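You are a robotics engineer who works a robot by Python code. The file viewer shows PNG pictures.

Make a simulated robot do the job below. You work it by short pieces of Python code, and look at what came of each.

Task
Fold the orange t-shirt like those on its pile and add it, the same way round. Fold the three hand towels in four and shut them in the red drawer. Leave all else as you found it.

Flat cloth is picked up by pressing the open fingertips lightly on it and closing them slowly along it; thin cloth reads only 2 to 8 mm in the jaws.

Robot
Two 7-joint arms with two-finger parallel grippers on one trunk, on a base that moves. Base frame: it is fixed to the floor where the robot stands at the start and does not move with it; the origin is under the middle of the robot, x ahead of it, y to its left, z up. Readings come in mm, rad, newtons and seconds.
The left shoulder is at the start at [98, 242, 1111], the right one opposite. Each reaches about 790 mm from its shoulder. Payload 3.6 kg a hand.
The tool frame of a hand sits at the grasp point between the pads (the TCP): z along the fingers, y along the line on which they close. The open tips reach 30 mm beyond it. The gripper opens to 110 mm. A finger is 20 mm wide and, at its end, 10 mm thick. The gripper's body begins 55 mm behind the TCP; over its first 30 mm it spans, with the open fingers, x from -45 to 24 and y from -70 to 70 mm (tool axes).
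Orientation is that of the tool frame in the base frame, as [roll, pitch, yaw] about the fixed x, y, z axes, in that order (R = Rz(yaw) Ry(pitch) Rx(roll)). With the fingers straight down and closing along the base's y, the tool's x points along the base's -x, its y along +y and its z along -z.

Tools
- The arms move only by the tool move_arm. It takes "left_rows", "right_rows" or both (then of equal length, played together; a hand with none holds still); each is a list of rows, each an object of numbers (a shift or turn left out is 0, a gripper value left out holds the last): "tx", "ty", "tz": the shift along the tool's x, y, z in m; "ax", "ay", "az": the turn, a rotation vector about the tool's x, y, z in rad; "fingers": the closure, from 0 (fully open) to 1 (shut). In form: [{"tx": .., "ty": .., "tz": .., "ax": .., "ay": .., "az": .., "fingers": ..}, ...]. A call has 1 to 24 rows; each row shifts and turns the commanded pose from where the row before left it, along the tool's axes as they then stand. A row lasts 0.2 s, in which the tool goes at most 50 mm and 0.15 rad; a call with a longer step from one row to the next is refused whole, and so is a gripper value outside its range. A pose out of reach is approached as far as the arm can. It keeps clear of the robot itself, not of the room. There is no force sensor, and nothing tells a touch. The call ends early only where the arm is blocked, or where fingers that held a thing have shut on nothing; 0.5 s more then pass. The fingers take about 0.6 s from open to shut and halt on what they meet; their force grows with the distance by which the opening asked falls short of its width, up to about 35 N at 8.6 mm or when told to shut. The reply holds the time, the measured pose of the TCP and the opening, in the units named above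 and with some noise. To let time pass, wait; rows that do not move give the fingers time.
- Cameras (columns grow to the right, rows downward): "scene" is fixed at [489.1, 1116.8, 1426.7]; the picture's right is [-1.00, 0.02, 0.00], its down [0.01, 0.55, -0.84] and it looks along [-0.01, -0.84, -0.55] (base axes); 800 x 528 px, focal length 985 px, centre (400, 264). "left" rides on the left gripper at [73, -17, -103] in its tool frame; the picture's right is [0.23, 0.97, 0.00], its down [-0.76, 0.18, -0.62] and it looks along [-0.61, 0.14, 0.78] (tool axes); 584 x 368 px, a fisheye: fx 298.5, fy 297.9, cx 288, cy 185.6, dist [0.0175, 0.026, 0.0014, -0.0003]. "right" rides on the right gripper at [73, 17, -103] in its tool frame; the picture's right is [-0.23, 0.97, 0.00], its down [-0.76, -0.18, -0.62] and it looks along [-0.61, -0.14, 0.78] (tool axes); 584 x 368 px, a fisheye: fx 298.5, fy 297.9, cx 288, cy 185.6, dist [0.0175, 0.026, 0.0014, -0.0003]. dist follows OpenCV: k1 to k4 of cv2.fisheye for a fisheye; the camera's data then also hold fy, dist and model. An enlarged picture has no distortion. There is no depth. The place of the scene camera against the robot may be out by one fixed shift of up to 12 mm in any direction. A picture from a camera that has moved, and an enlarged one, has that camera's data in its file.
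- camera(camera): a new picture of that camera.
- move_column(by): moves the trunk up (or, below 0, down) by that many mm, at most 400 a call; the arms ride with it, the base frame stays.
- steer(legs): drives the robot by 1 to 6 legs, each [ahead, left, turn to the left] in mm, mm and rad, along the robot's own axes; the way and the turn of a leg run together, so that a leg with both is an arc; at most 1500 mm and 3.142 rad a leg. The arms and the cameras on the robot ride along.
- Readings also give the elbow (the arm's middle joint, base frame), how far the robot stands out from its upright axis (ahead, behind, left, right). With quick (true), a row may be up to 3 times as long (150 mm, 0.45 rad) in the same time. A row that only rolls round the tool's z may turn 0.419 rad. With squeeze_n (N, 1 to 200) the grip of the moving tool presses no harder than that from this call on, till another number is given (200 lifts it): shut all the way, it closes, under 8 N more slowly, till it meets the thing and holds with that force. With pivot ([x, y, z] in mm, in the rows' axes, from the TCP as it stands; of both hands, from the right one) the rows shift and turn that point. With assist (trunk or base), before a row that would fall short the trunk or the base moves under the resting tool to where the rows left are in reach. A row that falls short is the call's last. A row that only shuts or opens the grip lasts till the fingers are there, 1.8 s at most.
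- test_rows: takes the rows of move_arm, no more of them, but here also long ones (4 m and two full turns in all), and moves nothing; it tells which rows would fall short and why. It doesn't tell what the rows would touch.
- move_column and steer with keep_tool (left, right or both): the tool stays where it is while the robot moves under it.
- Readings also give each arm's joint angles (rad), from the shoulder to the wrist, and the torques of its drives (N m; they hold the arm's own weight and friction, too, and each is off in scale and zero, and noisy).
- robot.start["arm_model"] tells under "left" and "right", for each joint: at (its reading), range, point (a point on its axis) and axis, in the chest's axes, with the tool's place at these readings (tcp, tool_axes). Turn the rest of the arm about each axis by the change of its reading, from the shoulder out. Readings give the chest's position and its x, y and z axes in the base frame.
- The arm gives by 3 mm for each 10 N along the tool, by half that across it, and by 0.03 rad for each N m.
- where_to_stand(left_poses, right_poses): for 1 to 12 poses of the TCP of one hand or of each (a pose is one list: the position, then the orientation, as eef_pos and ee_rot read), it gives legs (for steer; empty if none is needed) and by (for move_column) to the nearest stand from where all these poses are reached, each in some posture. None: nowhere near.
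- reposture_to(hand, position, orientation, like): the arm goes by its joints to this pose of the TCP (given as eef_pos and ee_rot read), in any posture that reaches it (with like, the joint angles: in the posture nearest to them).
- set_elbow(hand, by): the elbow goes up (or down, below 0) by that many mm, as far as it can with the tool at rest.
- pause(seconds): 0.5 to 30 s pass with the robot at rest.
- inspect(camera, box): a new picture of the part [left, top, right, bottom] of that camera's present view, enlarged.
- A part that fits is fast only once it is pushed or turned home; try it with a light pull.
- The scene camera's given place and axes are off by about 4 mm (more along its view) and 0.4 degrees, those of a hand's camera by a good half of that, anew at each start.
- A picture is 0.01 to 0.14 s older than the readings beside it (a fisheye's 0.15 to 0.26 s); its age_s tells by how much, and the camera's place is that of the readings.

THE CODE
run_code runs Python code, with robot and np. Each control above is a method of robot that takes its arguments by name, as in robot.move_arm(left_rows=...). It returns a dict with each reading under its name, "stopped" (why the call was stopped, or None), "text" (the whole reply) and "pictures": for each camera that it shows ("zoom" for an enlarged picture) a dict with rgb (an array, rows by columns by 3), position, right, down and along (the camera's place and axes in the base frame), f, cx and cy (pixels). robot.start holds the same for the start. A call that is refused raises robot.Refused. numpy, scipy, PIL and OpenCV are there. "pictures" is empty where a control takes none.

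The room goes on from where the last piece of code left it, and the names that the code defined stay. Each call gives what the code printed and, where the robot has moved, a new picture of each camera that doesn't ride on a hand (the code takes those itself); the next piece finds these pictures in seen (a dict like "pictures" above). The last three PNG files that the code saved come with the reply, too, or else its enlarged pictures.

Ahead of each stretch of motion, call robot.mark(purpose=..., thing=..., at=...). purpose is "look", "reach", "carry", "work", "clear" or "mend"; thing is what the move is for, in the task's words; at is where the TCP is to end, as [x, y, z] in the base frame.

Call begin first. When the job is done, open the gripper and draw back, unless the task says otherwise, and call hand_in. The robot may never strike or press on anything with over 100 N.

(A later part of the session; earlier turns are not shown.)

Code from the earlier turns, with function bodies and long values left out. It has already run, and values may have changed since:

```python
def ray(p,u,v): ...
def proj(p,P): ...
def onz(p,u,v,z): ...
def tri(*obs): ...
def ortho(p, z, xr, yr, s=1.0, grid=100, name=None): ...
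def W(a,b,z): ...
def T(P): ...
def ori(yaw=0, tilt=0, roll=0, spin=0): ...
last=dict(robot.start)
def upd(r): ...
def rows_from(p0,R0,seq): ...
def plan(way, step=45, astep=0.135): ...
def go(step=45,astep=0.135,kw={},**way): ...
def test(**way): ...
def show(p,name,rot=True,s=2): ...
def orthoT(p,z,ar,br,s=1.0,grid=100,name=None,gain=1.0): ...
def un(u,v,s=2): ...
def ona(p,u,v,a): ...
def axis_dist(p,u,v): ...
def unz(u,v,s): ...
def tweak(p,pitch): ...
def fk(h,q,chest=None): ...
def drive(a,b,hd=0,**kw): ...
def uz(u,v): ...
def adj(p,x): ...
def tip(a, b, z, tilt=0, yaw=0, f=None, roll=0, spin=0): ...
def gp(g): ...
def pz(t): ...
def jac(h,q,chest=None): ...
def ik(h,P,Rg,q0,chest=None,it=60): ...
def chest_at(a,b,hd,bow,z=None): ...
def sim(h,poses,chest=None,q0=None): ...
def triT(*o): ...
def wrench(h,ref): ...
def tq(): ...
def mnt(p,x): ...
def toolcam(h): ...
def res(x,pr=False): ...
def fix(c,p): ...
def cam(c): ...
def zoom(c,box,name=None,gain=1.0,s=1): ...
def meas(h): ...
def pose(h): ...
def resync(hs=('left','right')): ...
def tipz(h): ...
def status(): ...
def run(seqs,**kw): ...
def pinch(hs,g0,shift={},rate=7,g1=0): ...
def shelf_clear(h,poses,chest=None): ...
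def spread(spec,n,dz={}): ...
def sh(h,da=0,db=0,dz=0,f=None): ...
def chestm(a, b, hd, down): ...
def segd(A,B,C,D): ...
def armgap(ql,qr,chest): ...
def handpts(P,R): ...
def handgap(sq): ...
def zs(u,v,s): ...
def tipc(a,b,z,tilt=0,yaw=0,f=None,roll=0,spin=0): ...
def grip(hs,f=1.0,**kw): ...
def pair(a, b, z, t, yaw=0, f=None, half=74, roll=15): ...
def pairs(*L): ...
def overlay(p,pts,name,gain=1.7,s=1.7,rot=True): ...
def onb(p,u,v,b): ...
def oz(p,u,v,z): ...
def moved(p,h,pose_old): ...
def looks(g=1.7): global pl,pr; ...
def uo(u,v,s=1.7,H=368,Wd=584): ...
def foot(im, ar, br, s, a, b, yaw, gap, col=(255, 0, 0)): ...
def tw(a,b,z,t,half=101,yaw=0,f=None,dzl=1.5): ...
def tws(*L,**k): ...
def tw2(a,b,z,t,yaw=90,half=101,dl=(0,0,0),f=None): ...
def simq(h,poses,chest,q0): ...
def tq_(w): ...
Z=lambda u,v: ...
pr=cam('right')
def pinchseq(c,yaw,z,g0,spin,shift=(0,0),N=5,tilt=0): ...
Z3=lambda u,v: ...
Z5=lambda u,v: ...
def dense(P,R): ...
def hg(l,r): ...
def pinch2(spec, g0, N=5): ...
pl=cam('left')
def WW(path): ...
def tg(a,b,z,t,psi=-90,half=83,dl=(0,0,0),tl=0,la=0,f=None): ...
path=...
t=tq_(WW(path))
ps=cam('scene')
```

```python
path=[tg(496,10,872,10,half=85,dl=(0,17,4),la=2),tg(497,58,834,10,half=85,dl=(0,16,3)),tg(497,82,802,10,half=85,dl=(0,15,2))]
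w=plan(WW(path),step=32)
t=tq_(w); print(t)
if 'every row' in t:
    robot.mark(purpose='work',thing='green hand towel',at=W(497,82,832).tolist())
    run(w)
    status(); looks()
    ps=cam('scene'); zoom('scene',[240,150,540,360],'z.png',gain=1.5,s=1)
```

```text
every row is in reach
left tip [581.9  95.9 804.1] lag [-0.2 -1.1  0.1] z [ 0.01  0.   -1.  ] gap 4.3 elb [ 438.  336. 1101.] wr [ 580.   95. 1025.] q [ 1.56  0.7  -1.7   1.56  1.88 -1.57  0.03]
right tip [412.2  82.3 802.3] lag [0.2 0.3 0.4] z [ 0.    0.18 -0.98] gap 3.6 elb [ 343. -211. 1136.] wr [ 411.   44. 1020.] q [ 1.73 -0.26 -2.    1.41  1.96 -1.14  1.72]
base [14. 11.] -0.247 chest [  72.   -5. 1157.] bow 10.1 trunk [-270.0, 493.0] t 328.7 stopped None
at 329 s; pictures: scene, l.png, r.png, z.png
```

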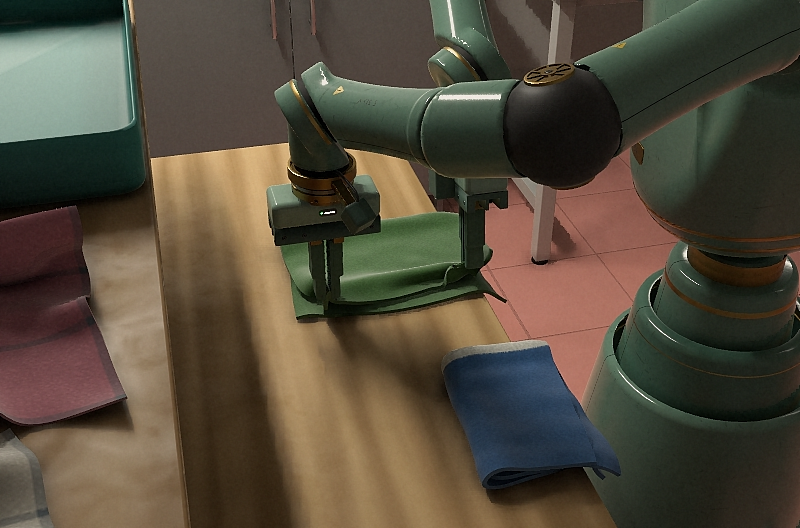

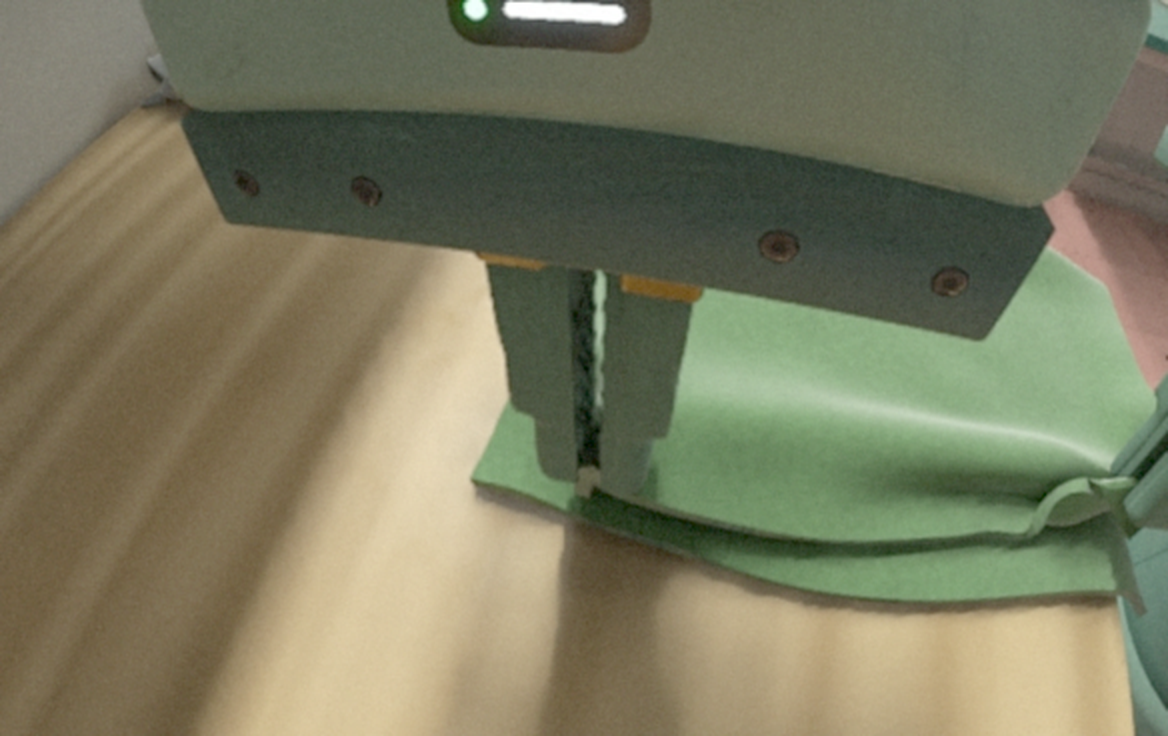

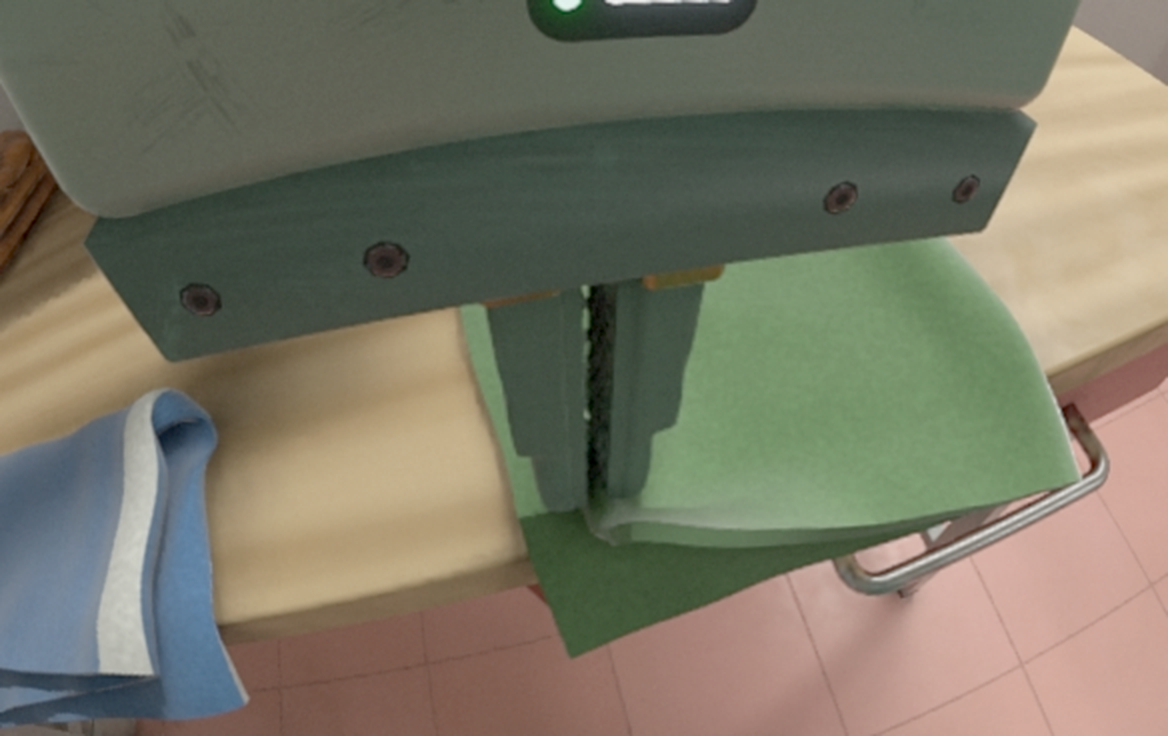

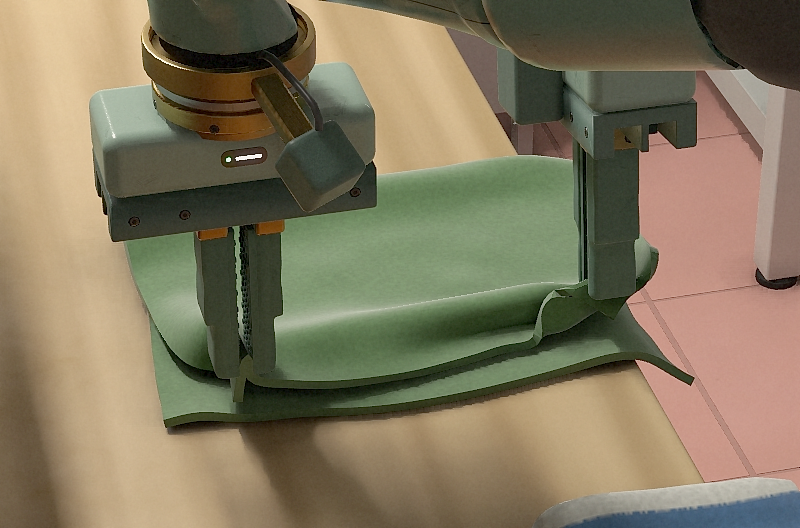

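```python
z1=zoom('scene',[425,235,515,310],'z1.png',gain=1.8,s=1)
z2=zoom('left',[490,200,584,320],'z2.png',gain=1.5,s=1)
z3=zoom('right',[230,200,370,340],'z3.png',gain=1.5,s=1)
print(oz(pr,*un(1078,480),790),oz(pr,*un(945,240),790),oz(ps,455,213,795),oz(ps,420,213,795))
```

```text
[365. -45. 790.] [460. -60. 790.] [393. -44. 795.] [436. -55. 795.]
at 329 s; pictures: z1.png, z2.png, z3.png
```

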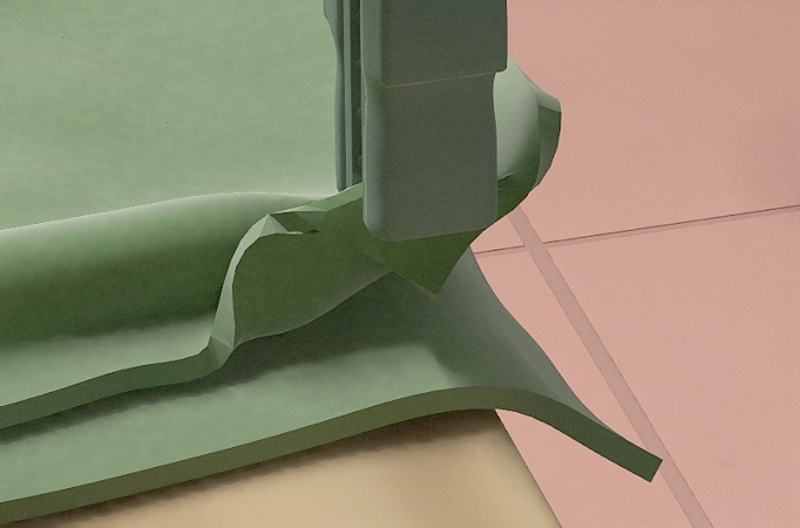

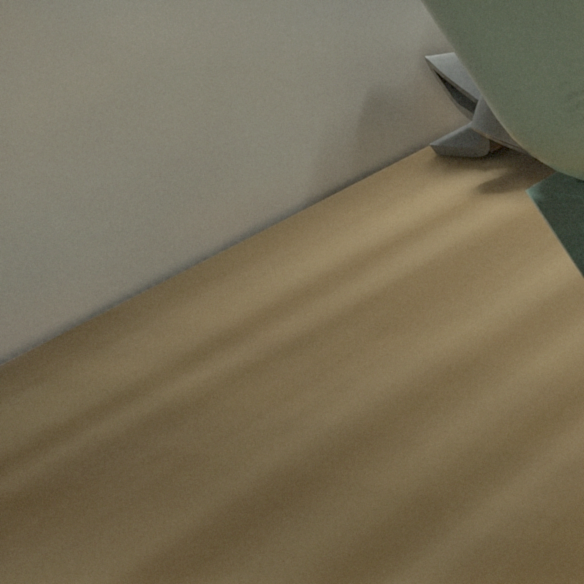

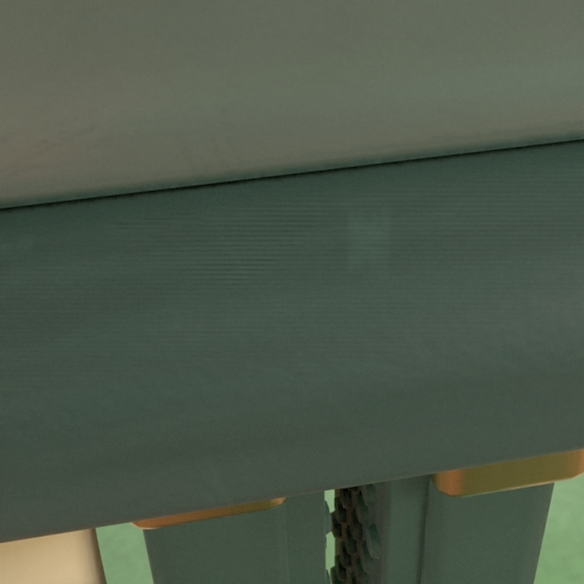

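```python
l=tipc(584,97,793,0,yaw=0,spin=90); r=tipc(406,85,798,-20,yaw=-62,roll=6,spin=-90)
print(hg(l,r), T(r[1][:,2]).round(2))
w=plan(dict(left=[l],right=[r]))
t=tq_(w); print(t)
if 'every row' in t and hg(l,r)>15:
    robot.mark(purpose='work',thing='green hand towel',at=l[0].tolist())
    run(w)
    z1=zoom('scene',[260,200,530,340],'z1.png',gain=1.8,s=1)
    status()
```

```text
48 [-0.07  0.35 -0.93]
every row is in reach
left tip [584.3  96.4 792.8] lag [ 0.1 -0.6 -0.2] z [ 0.01  0.   -1.  ] gap 4.3 elb [ 438.  333. 1095.] wr [ 582.   96. 1013.] q [ 1.53  0.68 -1.7   1.53  1.86 -1.55  0.01]
right tip [406.2  85.9 797.3] lag [0.3 0.9 0.3] z [-0.07  0.35 -0.93] gap 3.4 elb [ 340. -254. 1095.] wr [ 420.   10. 1005.] q [ 1.58 -0.12 -1.88  1.45  1.9  -1.09  1.13]
base [14. 11.] -0.247 chest [  72.   -4. 1157.] bow 10.1 trunk [-270.0, 493.0] t 330.0 stopped None
at 330 s; pictures: scene, z1.png
```

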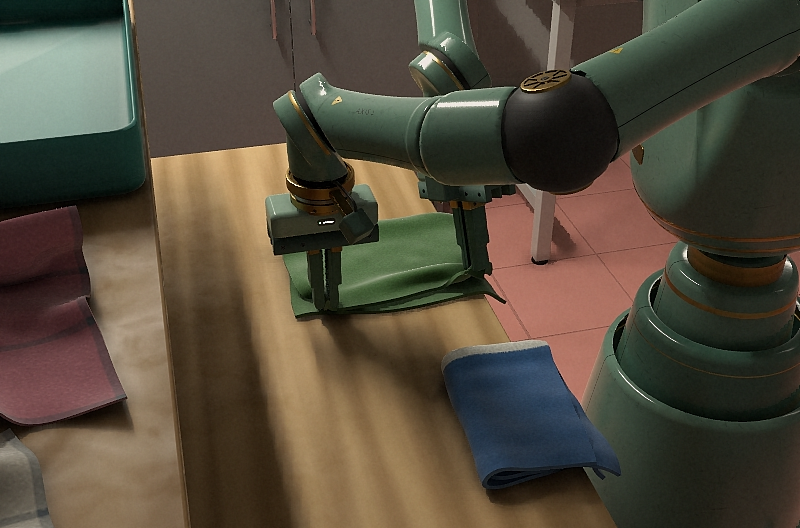

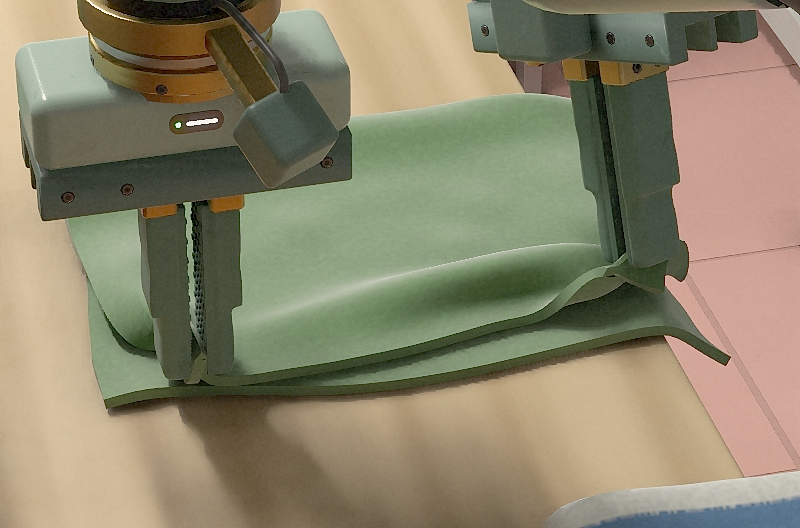

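```python
robot.mark(purpose='clear',thing='green hand towel',at=W(575,100,900).tolist())
grip(['left','right'],gp(36))
l1=tipc(584,97,825,0,yaw=0,spin=90); r1=tipc(408,76,826,-20,yaw=-62,roll=6,spin=-90)
l2=tipc(560,130,900,12,yaw=0,spin=90,f=gp(60)); r2=tipc(400,20,900,-5,yaw=-40,roll=12,spin=-90,f=gp(60))
print(hg(l2,r2))
go(left=[l1,l2],right=[r1,r2])
status(); looks()
ps=cam('scene'); z1=zoom('scene',[260,180,530,340],'z1.png',gain=1.6,s=1)
```

```text
69
left tip [560.7 128.8 899.2] lag [ 0.7 -1.1 -0.7] z [ 0.21 -0.   -0.98] gap 60.3 elb [ 411.  399. 1148.] wr [ 514.  129. 1115.] q [ 1.74  0.92 -1.69  1.98  1.83 -1.69  0.28]
right tip [401.1  20.8 897.9] lag [ 1.1  0.7 -0. ] z [ 0.07  0.22 -0.97] gap 60.5 elb [ 338. -303. 1189.] wr [ 386.  -27. 1114.] q [ 1.89  0.04 -1.82  1.81  1.95 -1.27  1.01]
base [14. 11.] -0.247 chest [  73.   -5. 1156.] bow 10.2 trunk [-270.0, 493.0] t 332.3 stopped None
at 332 s; pictures: scene, l.png, r.png, z1.png
```

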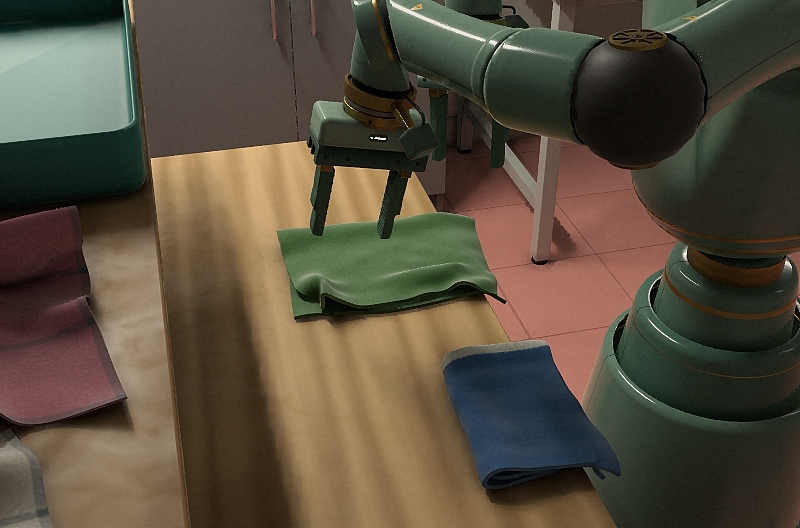

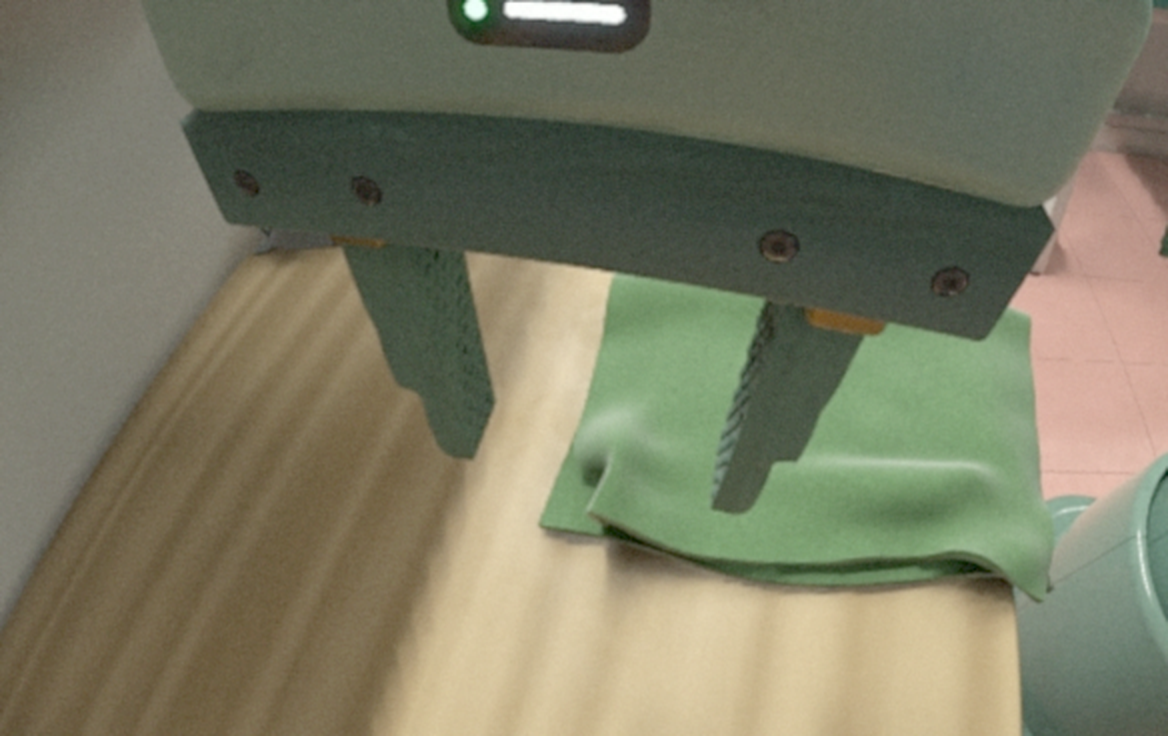

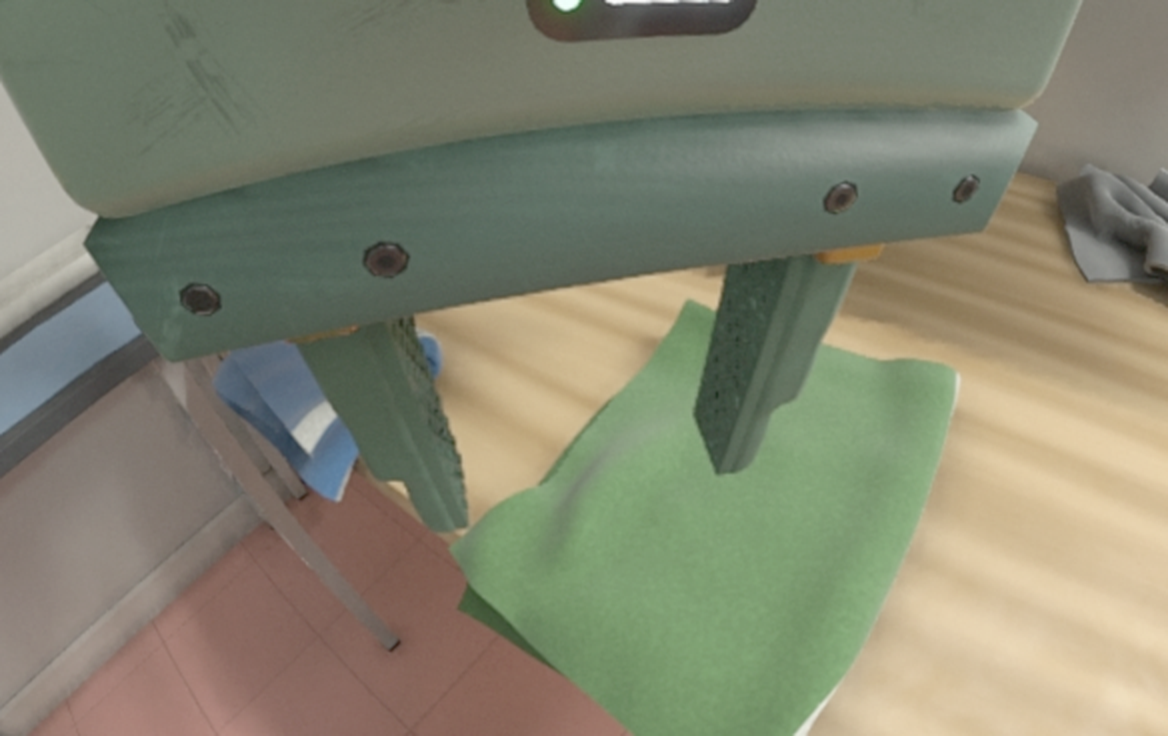

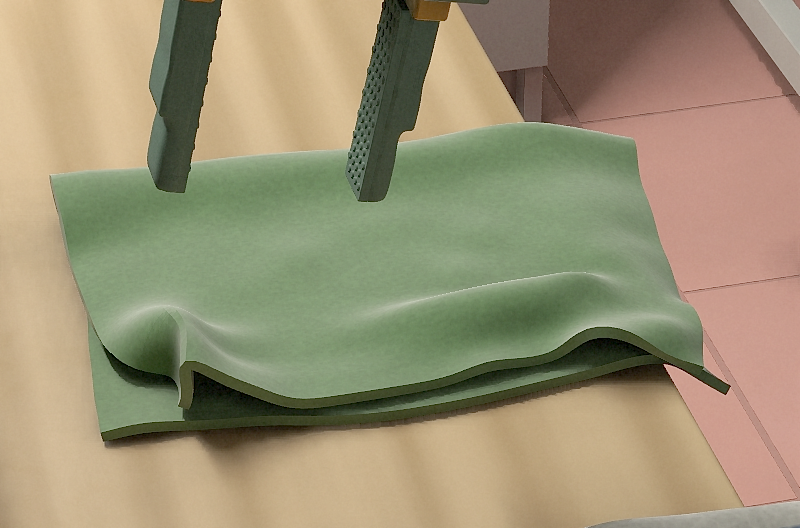

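```python
zp=zoom('scene',[420,190,540,320],'z1.png',gain=1.6,s=1)
print('top corner',triT((ps,497,291),(pr,*un(451,548))), triT((ps,497,291),(pl,*un(1048,590))))
print('bottom corner',triT((ps,506,301),(pr,*un(459,606))),triT((ps,506,301),(pl,*un(1042,600))))
print('fold near',triT((ps,475,218),(pl,*un(1030,318))))
print('fold far',triT((ps,277,230),(pr,*un(957,372))))
print('tail far',triT((ps,294,319),(pr,*un(689,301))),triT((ps,294,319),(pl,*un(540,524))))
def p2(a,b,z,t,half=67,roll=10,f=None,dz=0,da=0,yaw=0):
    c,s=np.cos(np.radians(yaw)),np.sin(np.radians(yaw))
    return tipc(a+da-half*s,b+half*c,z+dz,t,yaw=yaw,roll=-roll,spin=90,f=f),tipc(a-da+half*s,b-half*c,z-dz,t,yaw=yaw,roll=roll,spin=-90,f=f)
path=[p2(330,27,790,76),p2(402,27,785,76),p2(400,50,900,50),p2(350,100,1010,25),p2(385,100,940,30),p2(460,100,880,45),p2(547,100,876,58),p2(468,100,856,70),p2(402,100,812,79)]
print([round(hg(*p)) for p in path])
for ba in (-120,-150,-180):
    ch=chestm(ba,30,0,270)
    print(ba,[simq(h,WW(path)[h],ch,last[h+'_joint angles']) for h in ('left','right')])
ch=chestm(-150,30,0,270)
for h in ('left','right'): sim(h,WW(path)[h],ch)
```

```text
top corner (array([393.1, 117.5, 785.3]), [0.5, 0.5]) (array([392.9, 117.2, 785.5]), [0.8, 0.8])
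bottom corner (array([377.2, 107.1, 761.3]), [0.4, 0.4]) (array([382.9, 114.5, 766. ]), [2.4, 2.4])
fold near (array([366.5, -43.7, 784.1]), [0.0, 0.0])
fold far (array([615.8, -56.8, 795.5]), [1.1, 1.1])
tail far (array([621. , 118.9, 785.1]), [5.6, 5.6]) (array([623.5,  99.8, 776.4]), [0.8, 0.8])
[75, 75, 75, 75, 75, 75, 75, 75, 75]
-120 [(0, 298, 438, 9), (0, 330, 480, 9)]
-150 [(0, 314, 466, 9), (0, 341, 505, 9)]
-180 [(0, 325, 494, 9), (0, 353, 531, 9)]
left [301.  99. 797.] err 0 worst 0 q [ 1.1   0.47 -2.03  1.93 -0.06 -1.83  1.  ] elb [156. 390. 970.] wr [120. 132. 842.] d 390.0
left [373.  99. 792.] err 0 worst 0 q [ 1.22  0.42 -2.05  1.74 -0.05 -1.6   1.  ] elb [182. 375. 995.] wr [192. 132. 837.] d 433.0
left [377. 122. 919.] err 0 worst 0 q [ 1.65  0.62 -1.87  2.13  0.8  -1.44  0.6 ] elb [ 199.  431. 1119.] wr [ 234.  155. 1039.] d 343.0
left [ 338.  172. 1037.] err 0 worst 0 q [ 2.07  0.8  -1.76  2.15  1.8  -1.45  0.21] elb [ 158.  476. 1224.] wr [ 258.  205. 1206.] d 337.0
left [370. 172. 966.] err 0 worst 0 q [ 1.87  0.78 -1.81  2.09  1.45 -1.31  0.21] elb [ 173.  471. 1177.] wr [ 277.  205. 1128.] d 352.0
left [439. 172. 901.] err 0 worst 0 q [ 1.62  0.71 -1.81  1.89  0.87 -1.12  0.25] elb [ 184.  454. 1116.] wr [ 307.  205. 1033.] d 399.0
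left [522. 172. 892.] err 0 worst 0 q [ 1.52  0.59 -1.77  1.57  0.51 -0.9   0.24] elb [ 198.  423. 1086.] wr [363. 205. 991.] d 466.0
left [440. 172. 866.] err 0 worst 0 q [ 1.26  0.71 -1.71  1.86  0.04 -1.18  0.55] elb [ 156.  453. 1032.] wr [264. 205. 930.] d 406.0
left [373. 172. 818.] err 0 worst 0 q [ 1.02  0.72 -1.75  1.88 -0.35 -1.37  0.77] elb [119. 455. 982.] wr [189. 205. 853.] d 401.0
right [301. -45. 797.] err 0 worst 0 q [ 1.5   0.14 -2.56  1.94  0.5  -2.18  1.68] elb [ 228. -241. 1056.] wr [120. -78. 842.] d 387.0
right [373. -45. 792.] err 0 worst 0 q [ 1.56  0.14 -2.56  1.75  0.35 -1.83  1.55] elb [ 234. -239. 1074.] wr [192. -78. 837.] d 431.0
right [377. -22. 919.] err 0 worst 0 q [ 2.15  0.18 -2.42  2.06  0.8  -1.18  1.15] elb [ 226. -248. 1255.] wr [ 234.  -55. 1039.] d 359.0
right [ 338.   28. 1037.] err 0 worst 0 q [ 2.56  0.11 -2.28  1.93  1.95 -0.77  0.24] elb [ 160. -224. 1369.] wr [ 258.   -5. 1206.] d 390.0
right [370.  28. 966.] err 0 worst 0 q [ 2.43 -0.02 -2.44  1.87  1.52 -0.61  0.54] elb [ 187. -187. 1334.] wr [ 277.   -5. 1128.] d 403.0
right [439.  28. 901.] err 0 worst 0 q [ 2.14 -0.05 -2.5   1.68  0.94 -0.79  0.96] elb [ 227. -178. 1252.] wr [ 307.   -5. 1033.] d 445.0
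right [522.  28. 892.] err 0 worst 0 q [ 1.95 -0.08 -2.52  1.35  0.7  -0.81  0.99] elb [ 240. -171. 1193.] wr [363.  -5. 991.] d 505.0
right [440.  28. 866.] err 0 worst 0 q [ 1.83 -0.04 -2.48  1.65  0.57 -1.44  1.35] elb [ 244. -183. 1158.] wr [264.  -5. 930.] d 451.0
right [373.  28. 818.] err 0 worst 0 q [ 1.58 -0.05 -2.5   1.67  0.53 -1.91  1.54] elb [ 235. -180. 1080.] wr [189.  -5. 853.] d 446.0
at 332 s; pictures: z1.png
```

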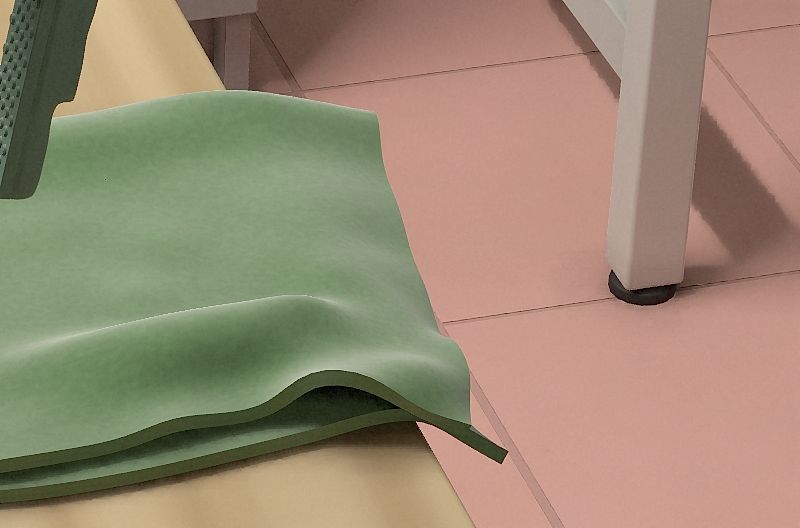

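```python
robot.mark(purpose='reach',thing='green hand towel',at=p2(345,31,781,76)[0][0].tolist())
drive(-140,35,0); resync(); status()
path=[p2(305,75,865,45,half=105,f=gp(70)),p2(340,31,783,76,half=61,f=gp(70))]
print([round(hg(*p)) for p in path])
w=plan(WW(path)); t=tq_(w); print(t)
if 'every row' in t:
    run(w); status(); looks()
```

```text
left tip [356. 285. 900.] lag [0. 0. 0.] z [ 0.2   0.05 -0.98] gap 60.3 elb [ 146.  509. 1148.] wr [ 311.  274. 1116.] q [ 1.74  0.92 -1.69  1.98  1.83 -1.69  0.28]
right tip [227.9 140.9 898.6] lag [0. 0. 0.] z [ 0.01  0.23 -0.97] gap 60.5 elb [ 247. -187. 1189.] wr [ 224.   92. 1115.] q [ 1.89  0.03 -1.82  1.81  1.95 -1.27  1.01]
base [-146.   35.] 0.004 chest [ -84.   36. 1156.] bow 10.1 trunk [-269.0, 494.0] t 334.0 stopped None
[151, 63]
every row is in reach
left tip [341.4  92.7 781.8] lag [ 1.4  0.7 -0.7] z [ 0.96 -0.17 -0.24] gap 70.4 elb [148. 394. 954.] wr [131. 131. 835.] q [ 1.03  0.47 -1.94  1.89 -0.13 -1.74  0.91]
right tip [341.  -30.4 782.1] lag [ 1.  -0.3 -0.4] z [ 0.96  0.17 -0.24] gap 70.4 elb [ 197. -296. 1002.] wr [131. -68. 836.] q [ 1.28  0.36 -2.26  1.9   0.14 -1.96  1.25]
base [-146.   35.] 0.004 chest [ -82.   35. 1156.] bow 10.2 trunk [-269.0, 494.0] t 337.9 stopped None
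at 338 s; pictures: scene, l.png, r.png
```

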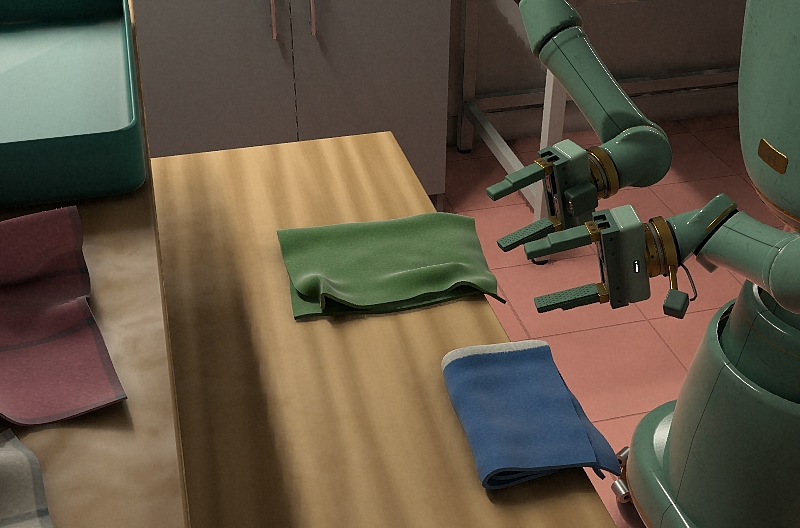

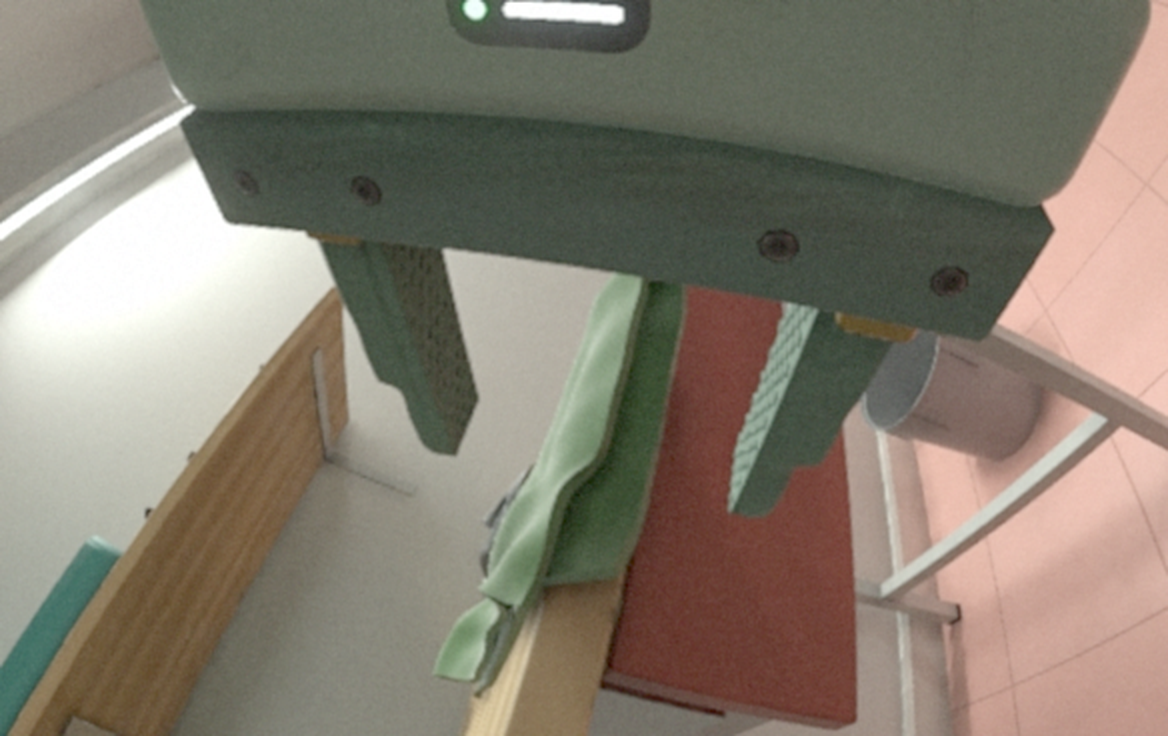

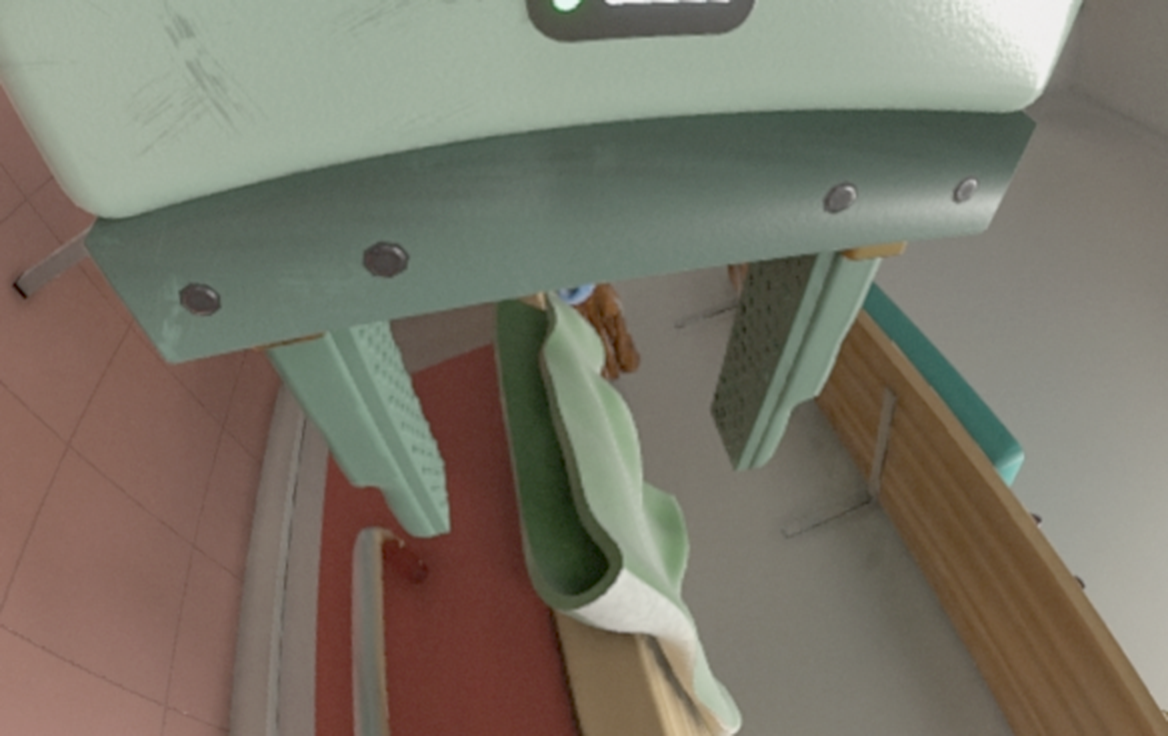

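```python
for a in (370,378,386):
    print(a,'L low',[ona(pl,*un(u,v),a) for u,v in ((620,575),(645,510),(668,420),(684,300))],'R low',[ona(pr,*un(u,v),a) for u,v in ((497,310),(510,450),(530,560),(560,605))])
    print(a,'L top',[ona(pl,*un(u,v),a) for u,v in ((565,495),(600,455),(640,290))],'R top',[ona(pr,*un(u,v),a) for u,v in ((545,355),(580,500),(620,570))])
print(triT((pl,*un(565,495)),(pr,*un(545,355))))
print(triT((pl,*un(620,575)),(pr,*un(497,303))))
```

```text
370 L low [array([370., 110., 765.]), array([370.,  85., 762.]), array([370.,  46., 760.]), array([370., -27., 763.])] R low [array([370.,  92., 759.]), array([370.,  12., 755.]), array([370., -32., 755.]), array([370., -49., 761.])]
370 L top [array([370.,  90., 786.]), array([370.,  71., 780.]), array([370., -22., 783.])] R top [array([370.,  52., 775.]), array([370., -17., 774.]), array([370., -44., 780.])]
378 L low [array([378., 105., 763.]), array([378.,  80., 760.]), array([378.,  38., 758.]), array([378., -39., 761.])] R low [array([378., 103., 757.]), array([378.,  19., 753.]), array([378., -27., 753.]), array([378., -45., 759.])]
378 L top [array([378.,  85., 786.]), array([378.,  64., 779.]), array([378., -34., 782.])] R top [array([378.,  61., 774.]), array([378., -12., 773.]), array([378., -40., 779.])]
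386 L low [array([386., 101., 761.]), array([386.,  74., 758.]), array([386.,  30., 756.]), array([386., -51., 759.])] R low [array([386., 115., 755.]), array([386.,  26., 751.]), array([386., -22., 751.]), array([386., -41., 758.])]
386 L top [array([386.,  79., 785.]), array([386.,  58., 778.]), array([386., -46., 781.])] R top [array([386.,  70., 773.]), array([386.,  -6., 772.]), array([386., -36., 778.])]
(array([390.5,  75.4, 778.5]), [6.5, 6.5])
(array([376.6, 105.8, 760.7]), [2.5, 2.5])
at 338 s; pictures: none, as the robot has not moved
```

```python
a=p2(362,31,779,76,half=61,f=gp(80),dz=2); b=p2(400,31,781,76,half=61,f=gp(80),dz=2,da=2); c=p2(401,31,784,76,half=61,dz=1.5,da=2)
robot.mark(purpose='reach',thing='green hand towel',at=c[0][0].tolist())
run(plan(WW([a,b,c]),step=22))
grip(['left','right'])
status(); looks()
```

```text
left tip [400.4  92.5 784.9] lag [-2.6  0.4  0.1] z [ 0.95 -0.17 -0.25] gap 5.0 elb [173. 384. 976.] wr [190. 130. 840.] q [ 1.14  0.44 -1.93  1.75 -0.09 -1.58  0.9 ]
right tip [399.9 -30.2 781.6] lag [ 0.8 -0.3 -0.6] z [ 0.96  0.17 -0.23] gap 5.8 elb [ 207. -292. 1017.] wr [189. -69. 834.] q [ 1.34  0.35 -2.22  1.75  0.08 -1.72  1.18]
base [-146.   35.] 0.004 chest [ -84.   36. 1156.] bow 10.2 trunk [-269.0, 494.0] t 341.4 stopped None
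at 341 s; pictures: scene, l.png, r.png
```

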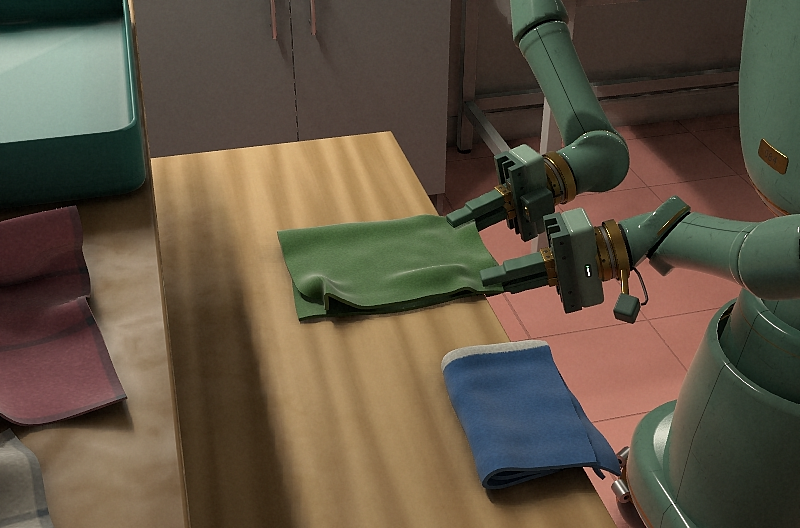

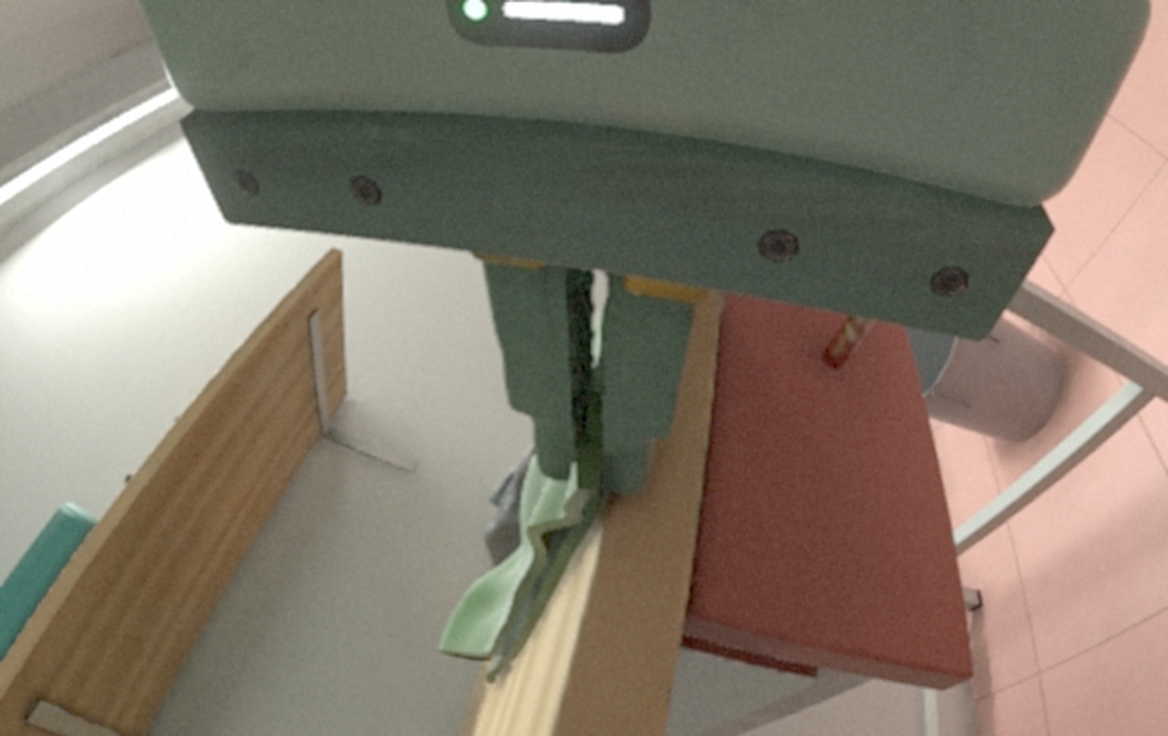

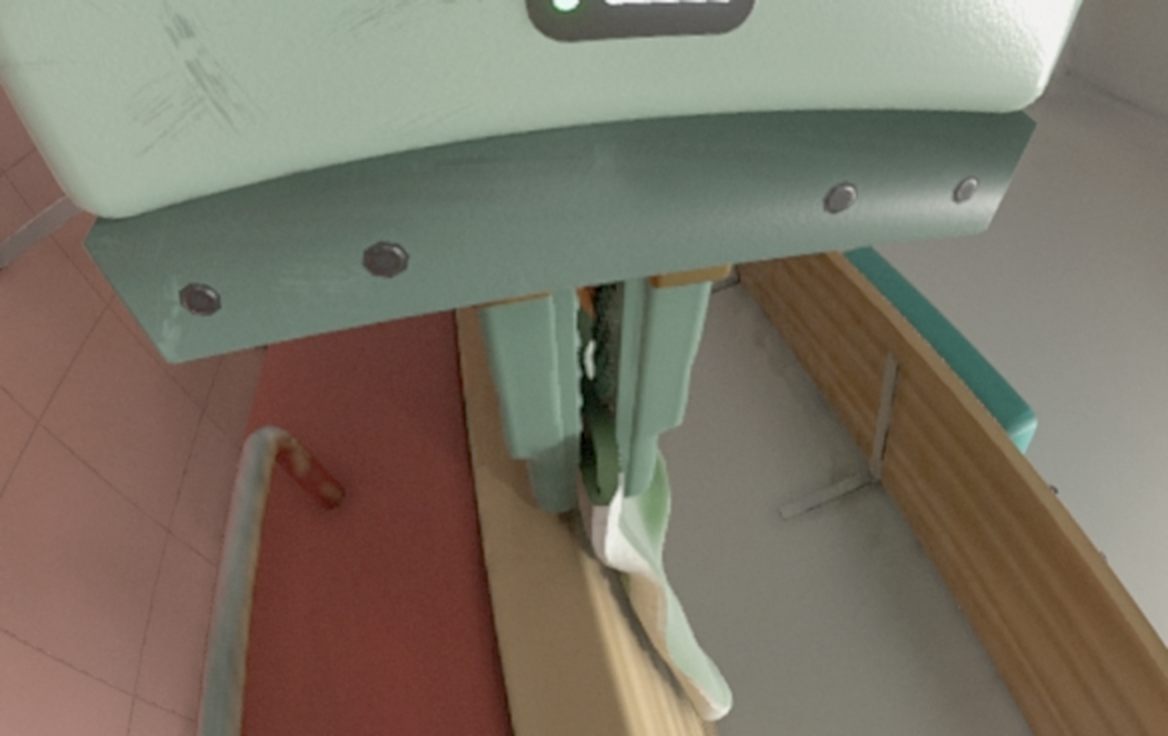

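```python
k=dict(half=61,dz=1.5,da=0.5)
path=[p2(396,33,812,72,**k),p2(410,60,900,52,**k),p2(395,95,985,30,**k),p2(365,104,1020,22,**k)]
w=plan(WW(path),step=40); t=tq_(w); print(t)
if 'every row' in t:
    robot.mark(purpose='work',thing='green hand towel',at=path[-1][0][0].tolist())
    run(w); status(); looks()
    ps=cam('scene'); zoom('scene',[400,70,640,330],'z1.png',gain=1.6,s=1)
```

```text
every row is in reach
left tip [ 365.8  164.9 1020.3] lag [ 0.3 -0.1  0.4] z [ 0.37 -0.17 -0.91] gap 5.0 elb [ 176.  471. 1208.] wr [ 284.  203. 1224.] q [ 1.97  0.76 -1.6   2.05  1.92 -1.59  0.18]
right tip [ 367.1   42.5 1016.1] lag [ 2.5 -0.5 -0.8] z [ 0.37  0.17 -0.91] gap 5.0 elb [ 223. -276. 1259.] wr [ 285.    4. 1219.] q [ 2.12  0.32 -1.78  1.83  1.91 -1.41  0.35]
base [-146.   35.] 0.004 chest [ -83.   35. 1157.] bow 10.1 trunk [-269.0, 494.0] t 343.7 stopped None
at 345 s; pictures: scene, l.png, r.png, z1.png
```

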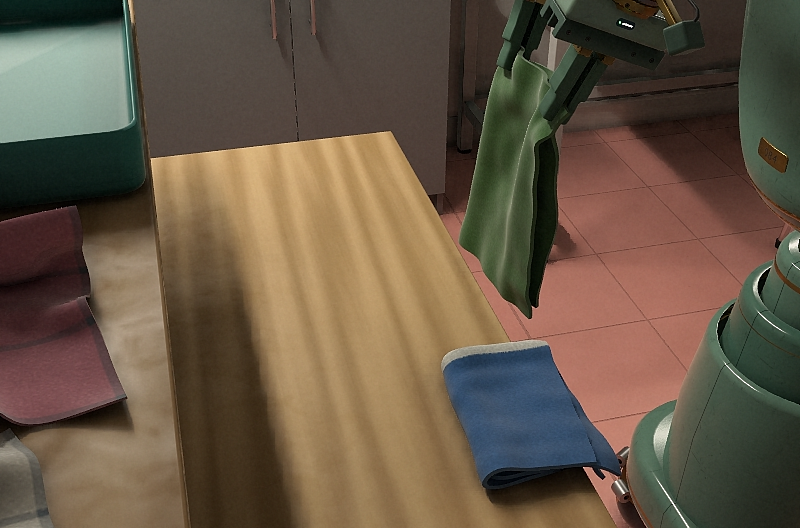

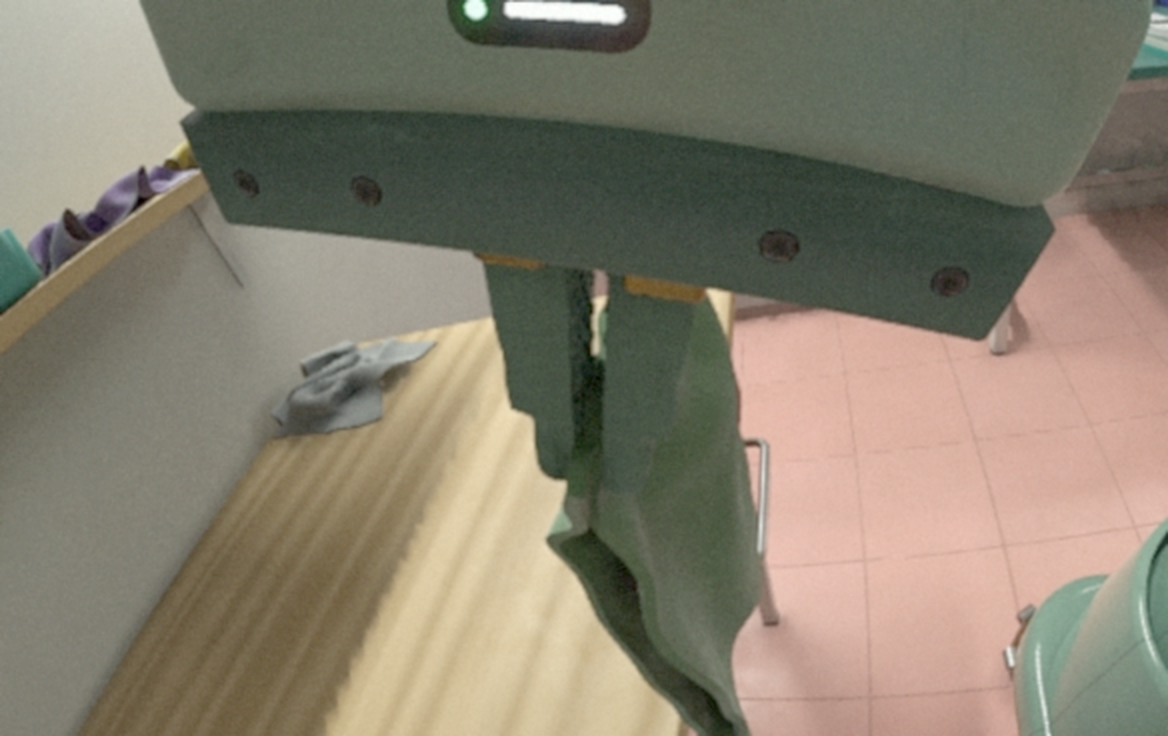

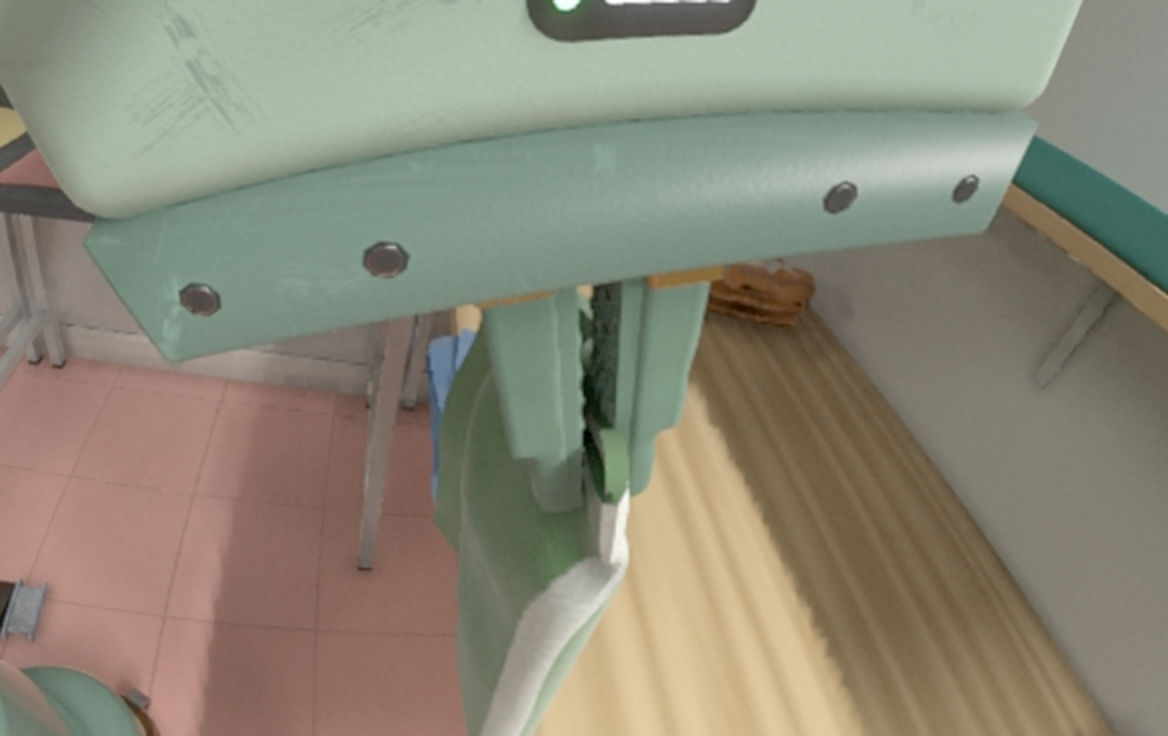

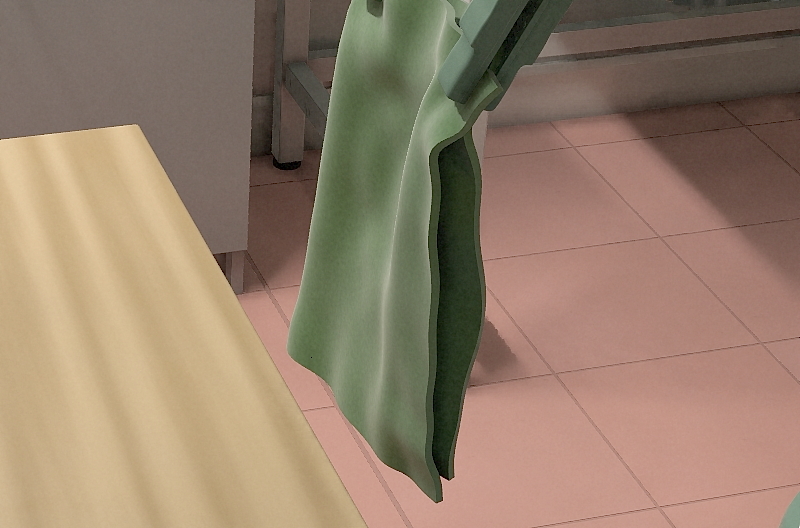

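```python
print(onb(ps,460,243,20),onb(ps,531,318,185),onb(ps,538,307,185))
path=[p2(366,104,955,25,**k),p2(410,104,925,34,**k),p2(470,104,890,46,**k),p2(530,104,876,56,**k)]
w=plan(WW(path),step=32); t=tq_(w); print(t)
if 'every row' in t:
    robot.mark(purpose='work',thing='green hand towel',at=path[-1][0][0].tolist())
    run(w); status(); looks()
    ps=cam('scene'); zoom('scene',[330,170,600,380],'z1.png',gain=1.6,s=1)
```

```text
[407.  20. 792.] [379. 185. 793.] [372. 185. 807.]
every row is in reach
left tip [531.2 165.1 875.3] lag [ 0.8  0.2 -1.1] z [ 0.81 -0.18 -0.55] gap 5.0 elb [ 193.  435. 1070.] wr [352. 204. 999.] q [ 1.44  0.62 -1.64  1.66  0.58 -1.    0.16]
right tip [530.5  42.6 872.9] lag [ 1.  -0.3 -0.6] z [ 0.82  0.17 -0.55] gap 5.0 elb [ 247. -237. 1118.] wr [351.   4. 996.] q [ 1.67  0.18 -1.99  1.44  0.7  -1.09  0.54]
base [-146.   35.] 0.004 chest [ -82.   36. 1156.] bow 10.2 trunk [-269.0, 494.0] t 351.8 stopped None
at 352 s; pictures: scene, l.png, r.png, z1.png
```

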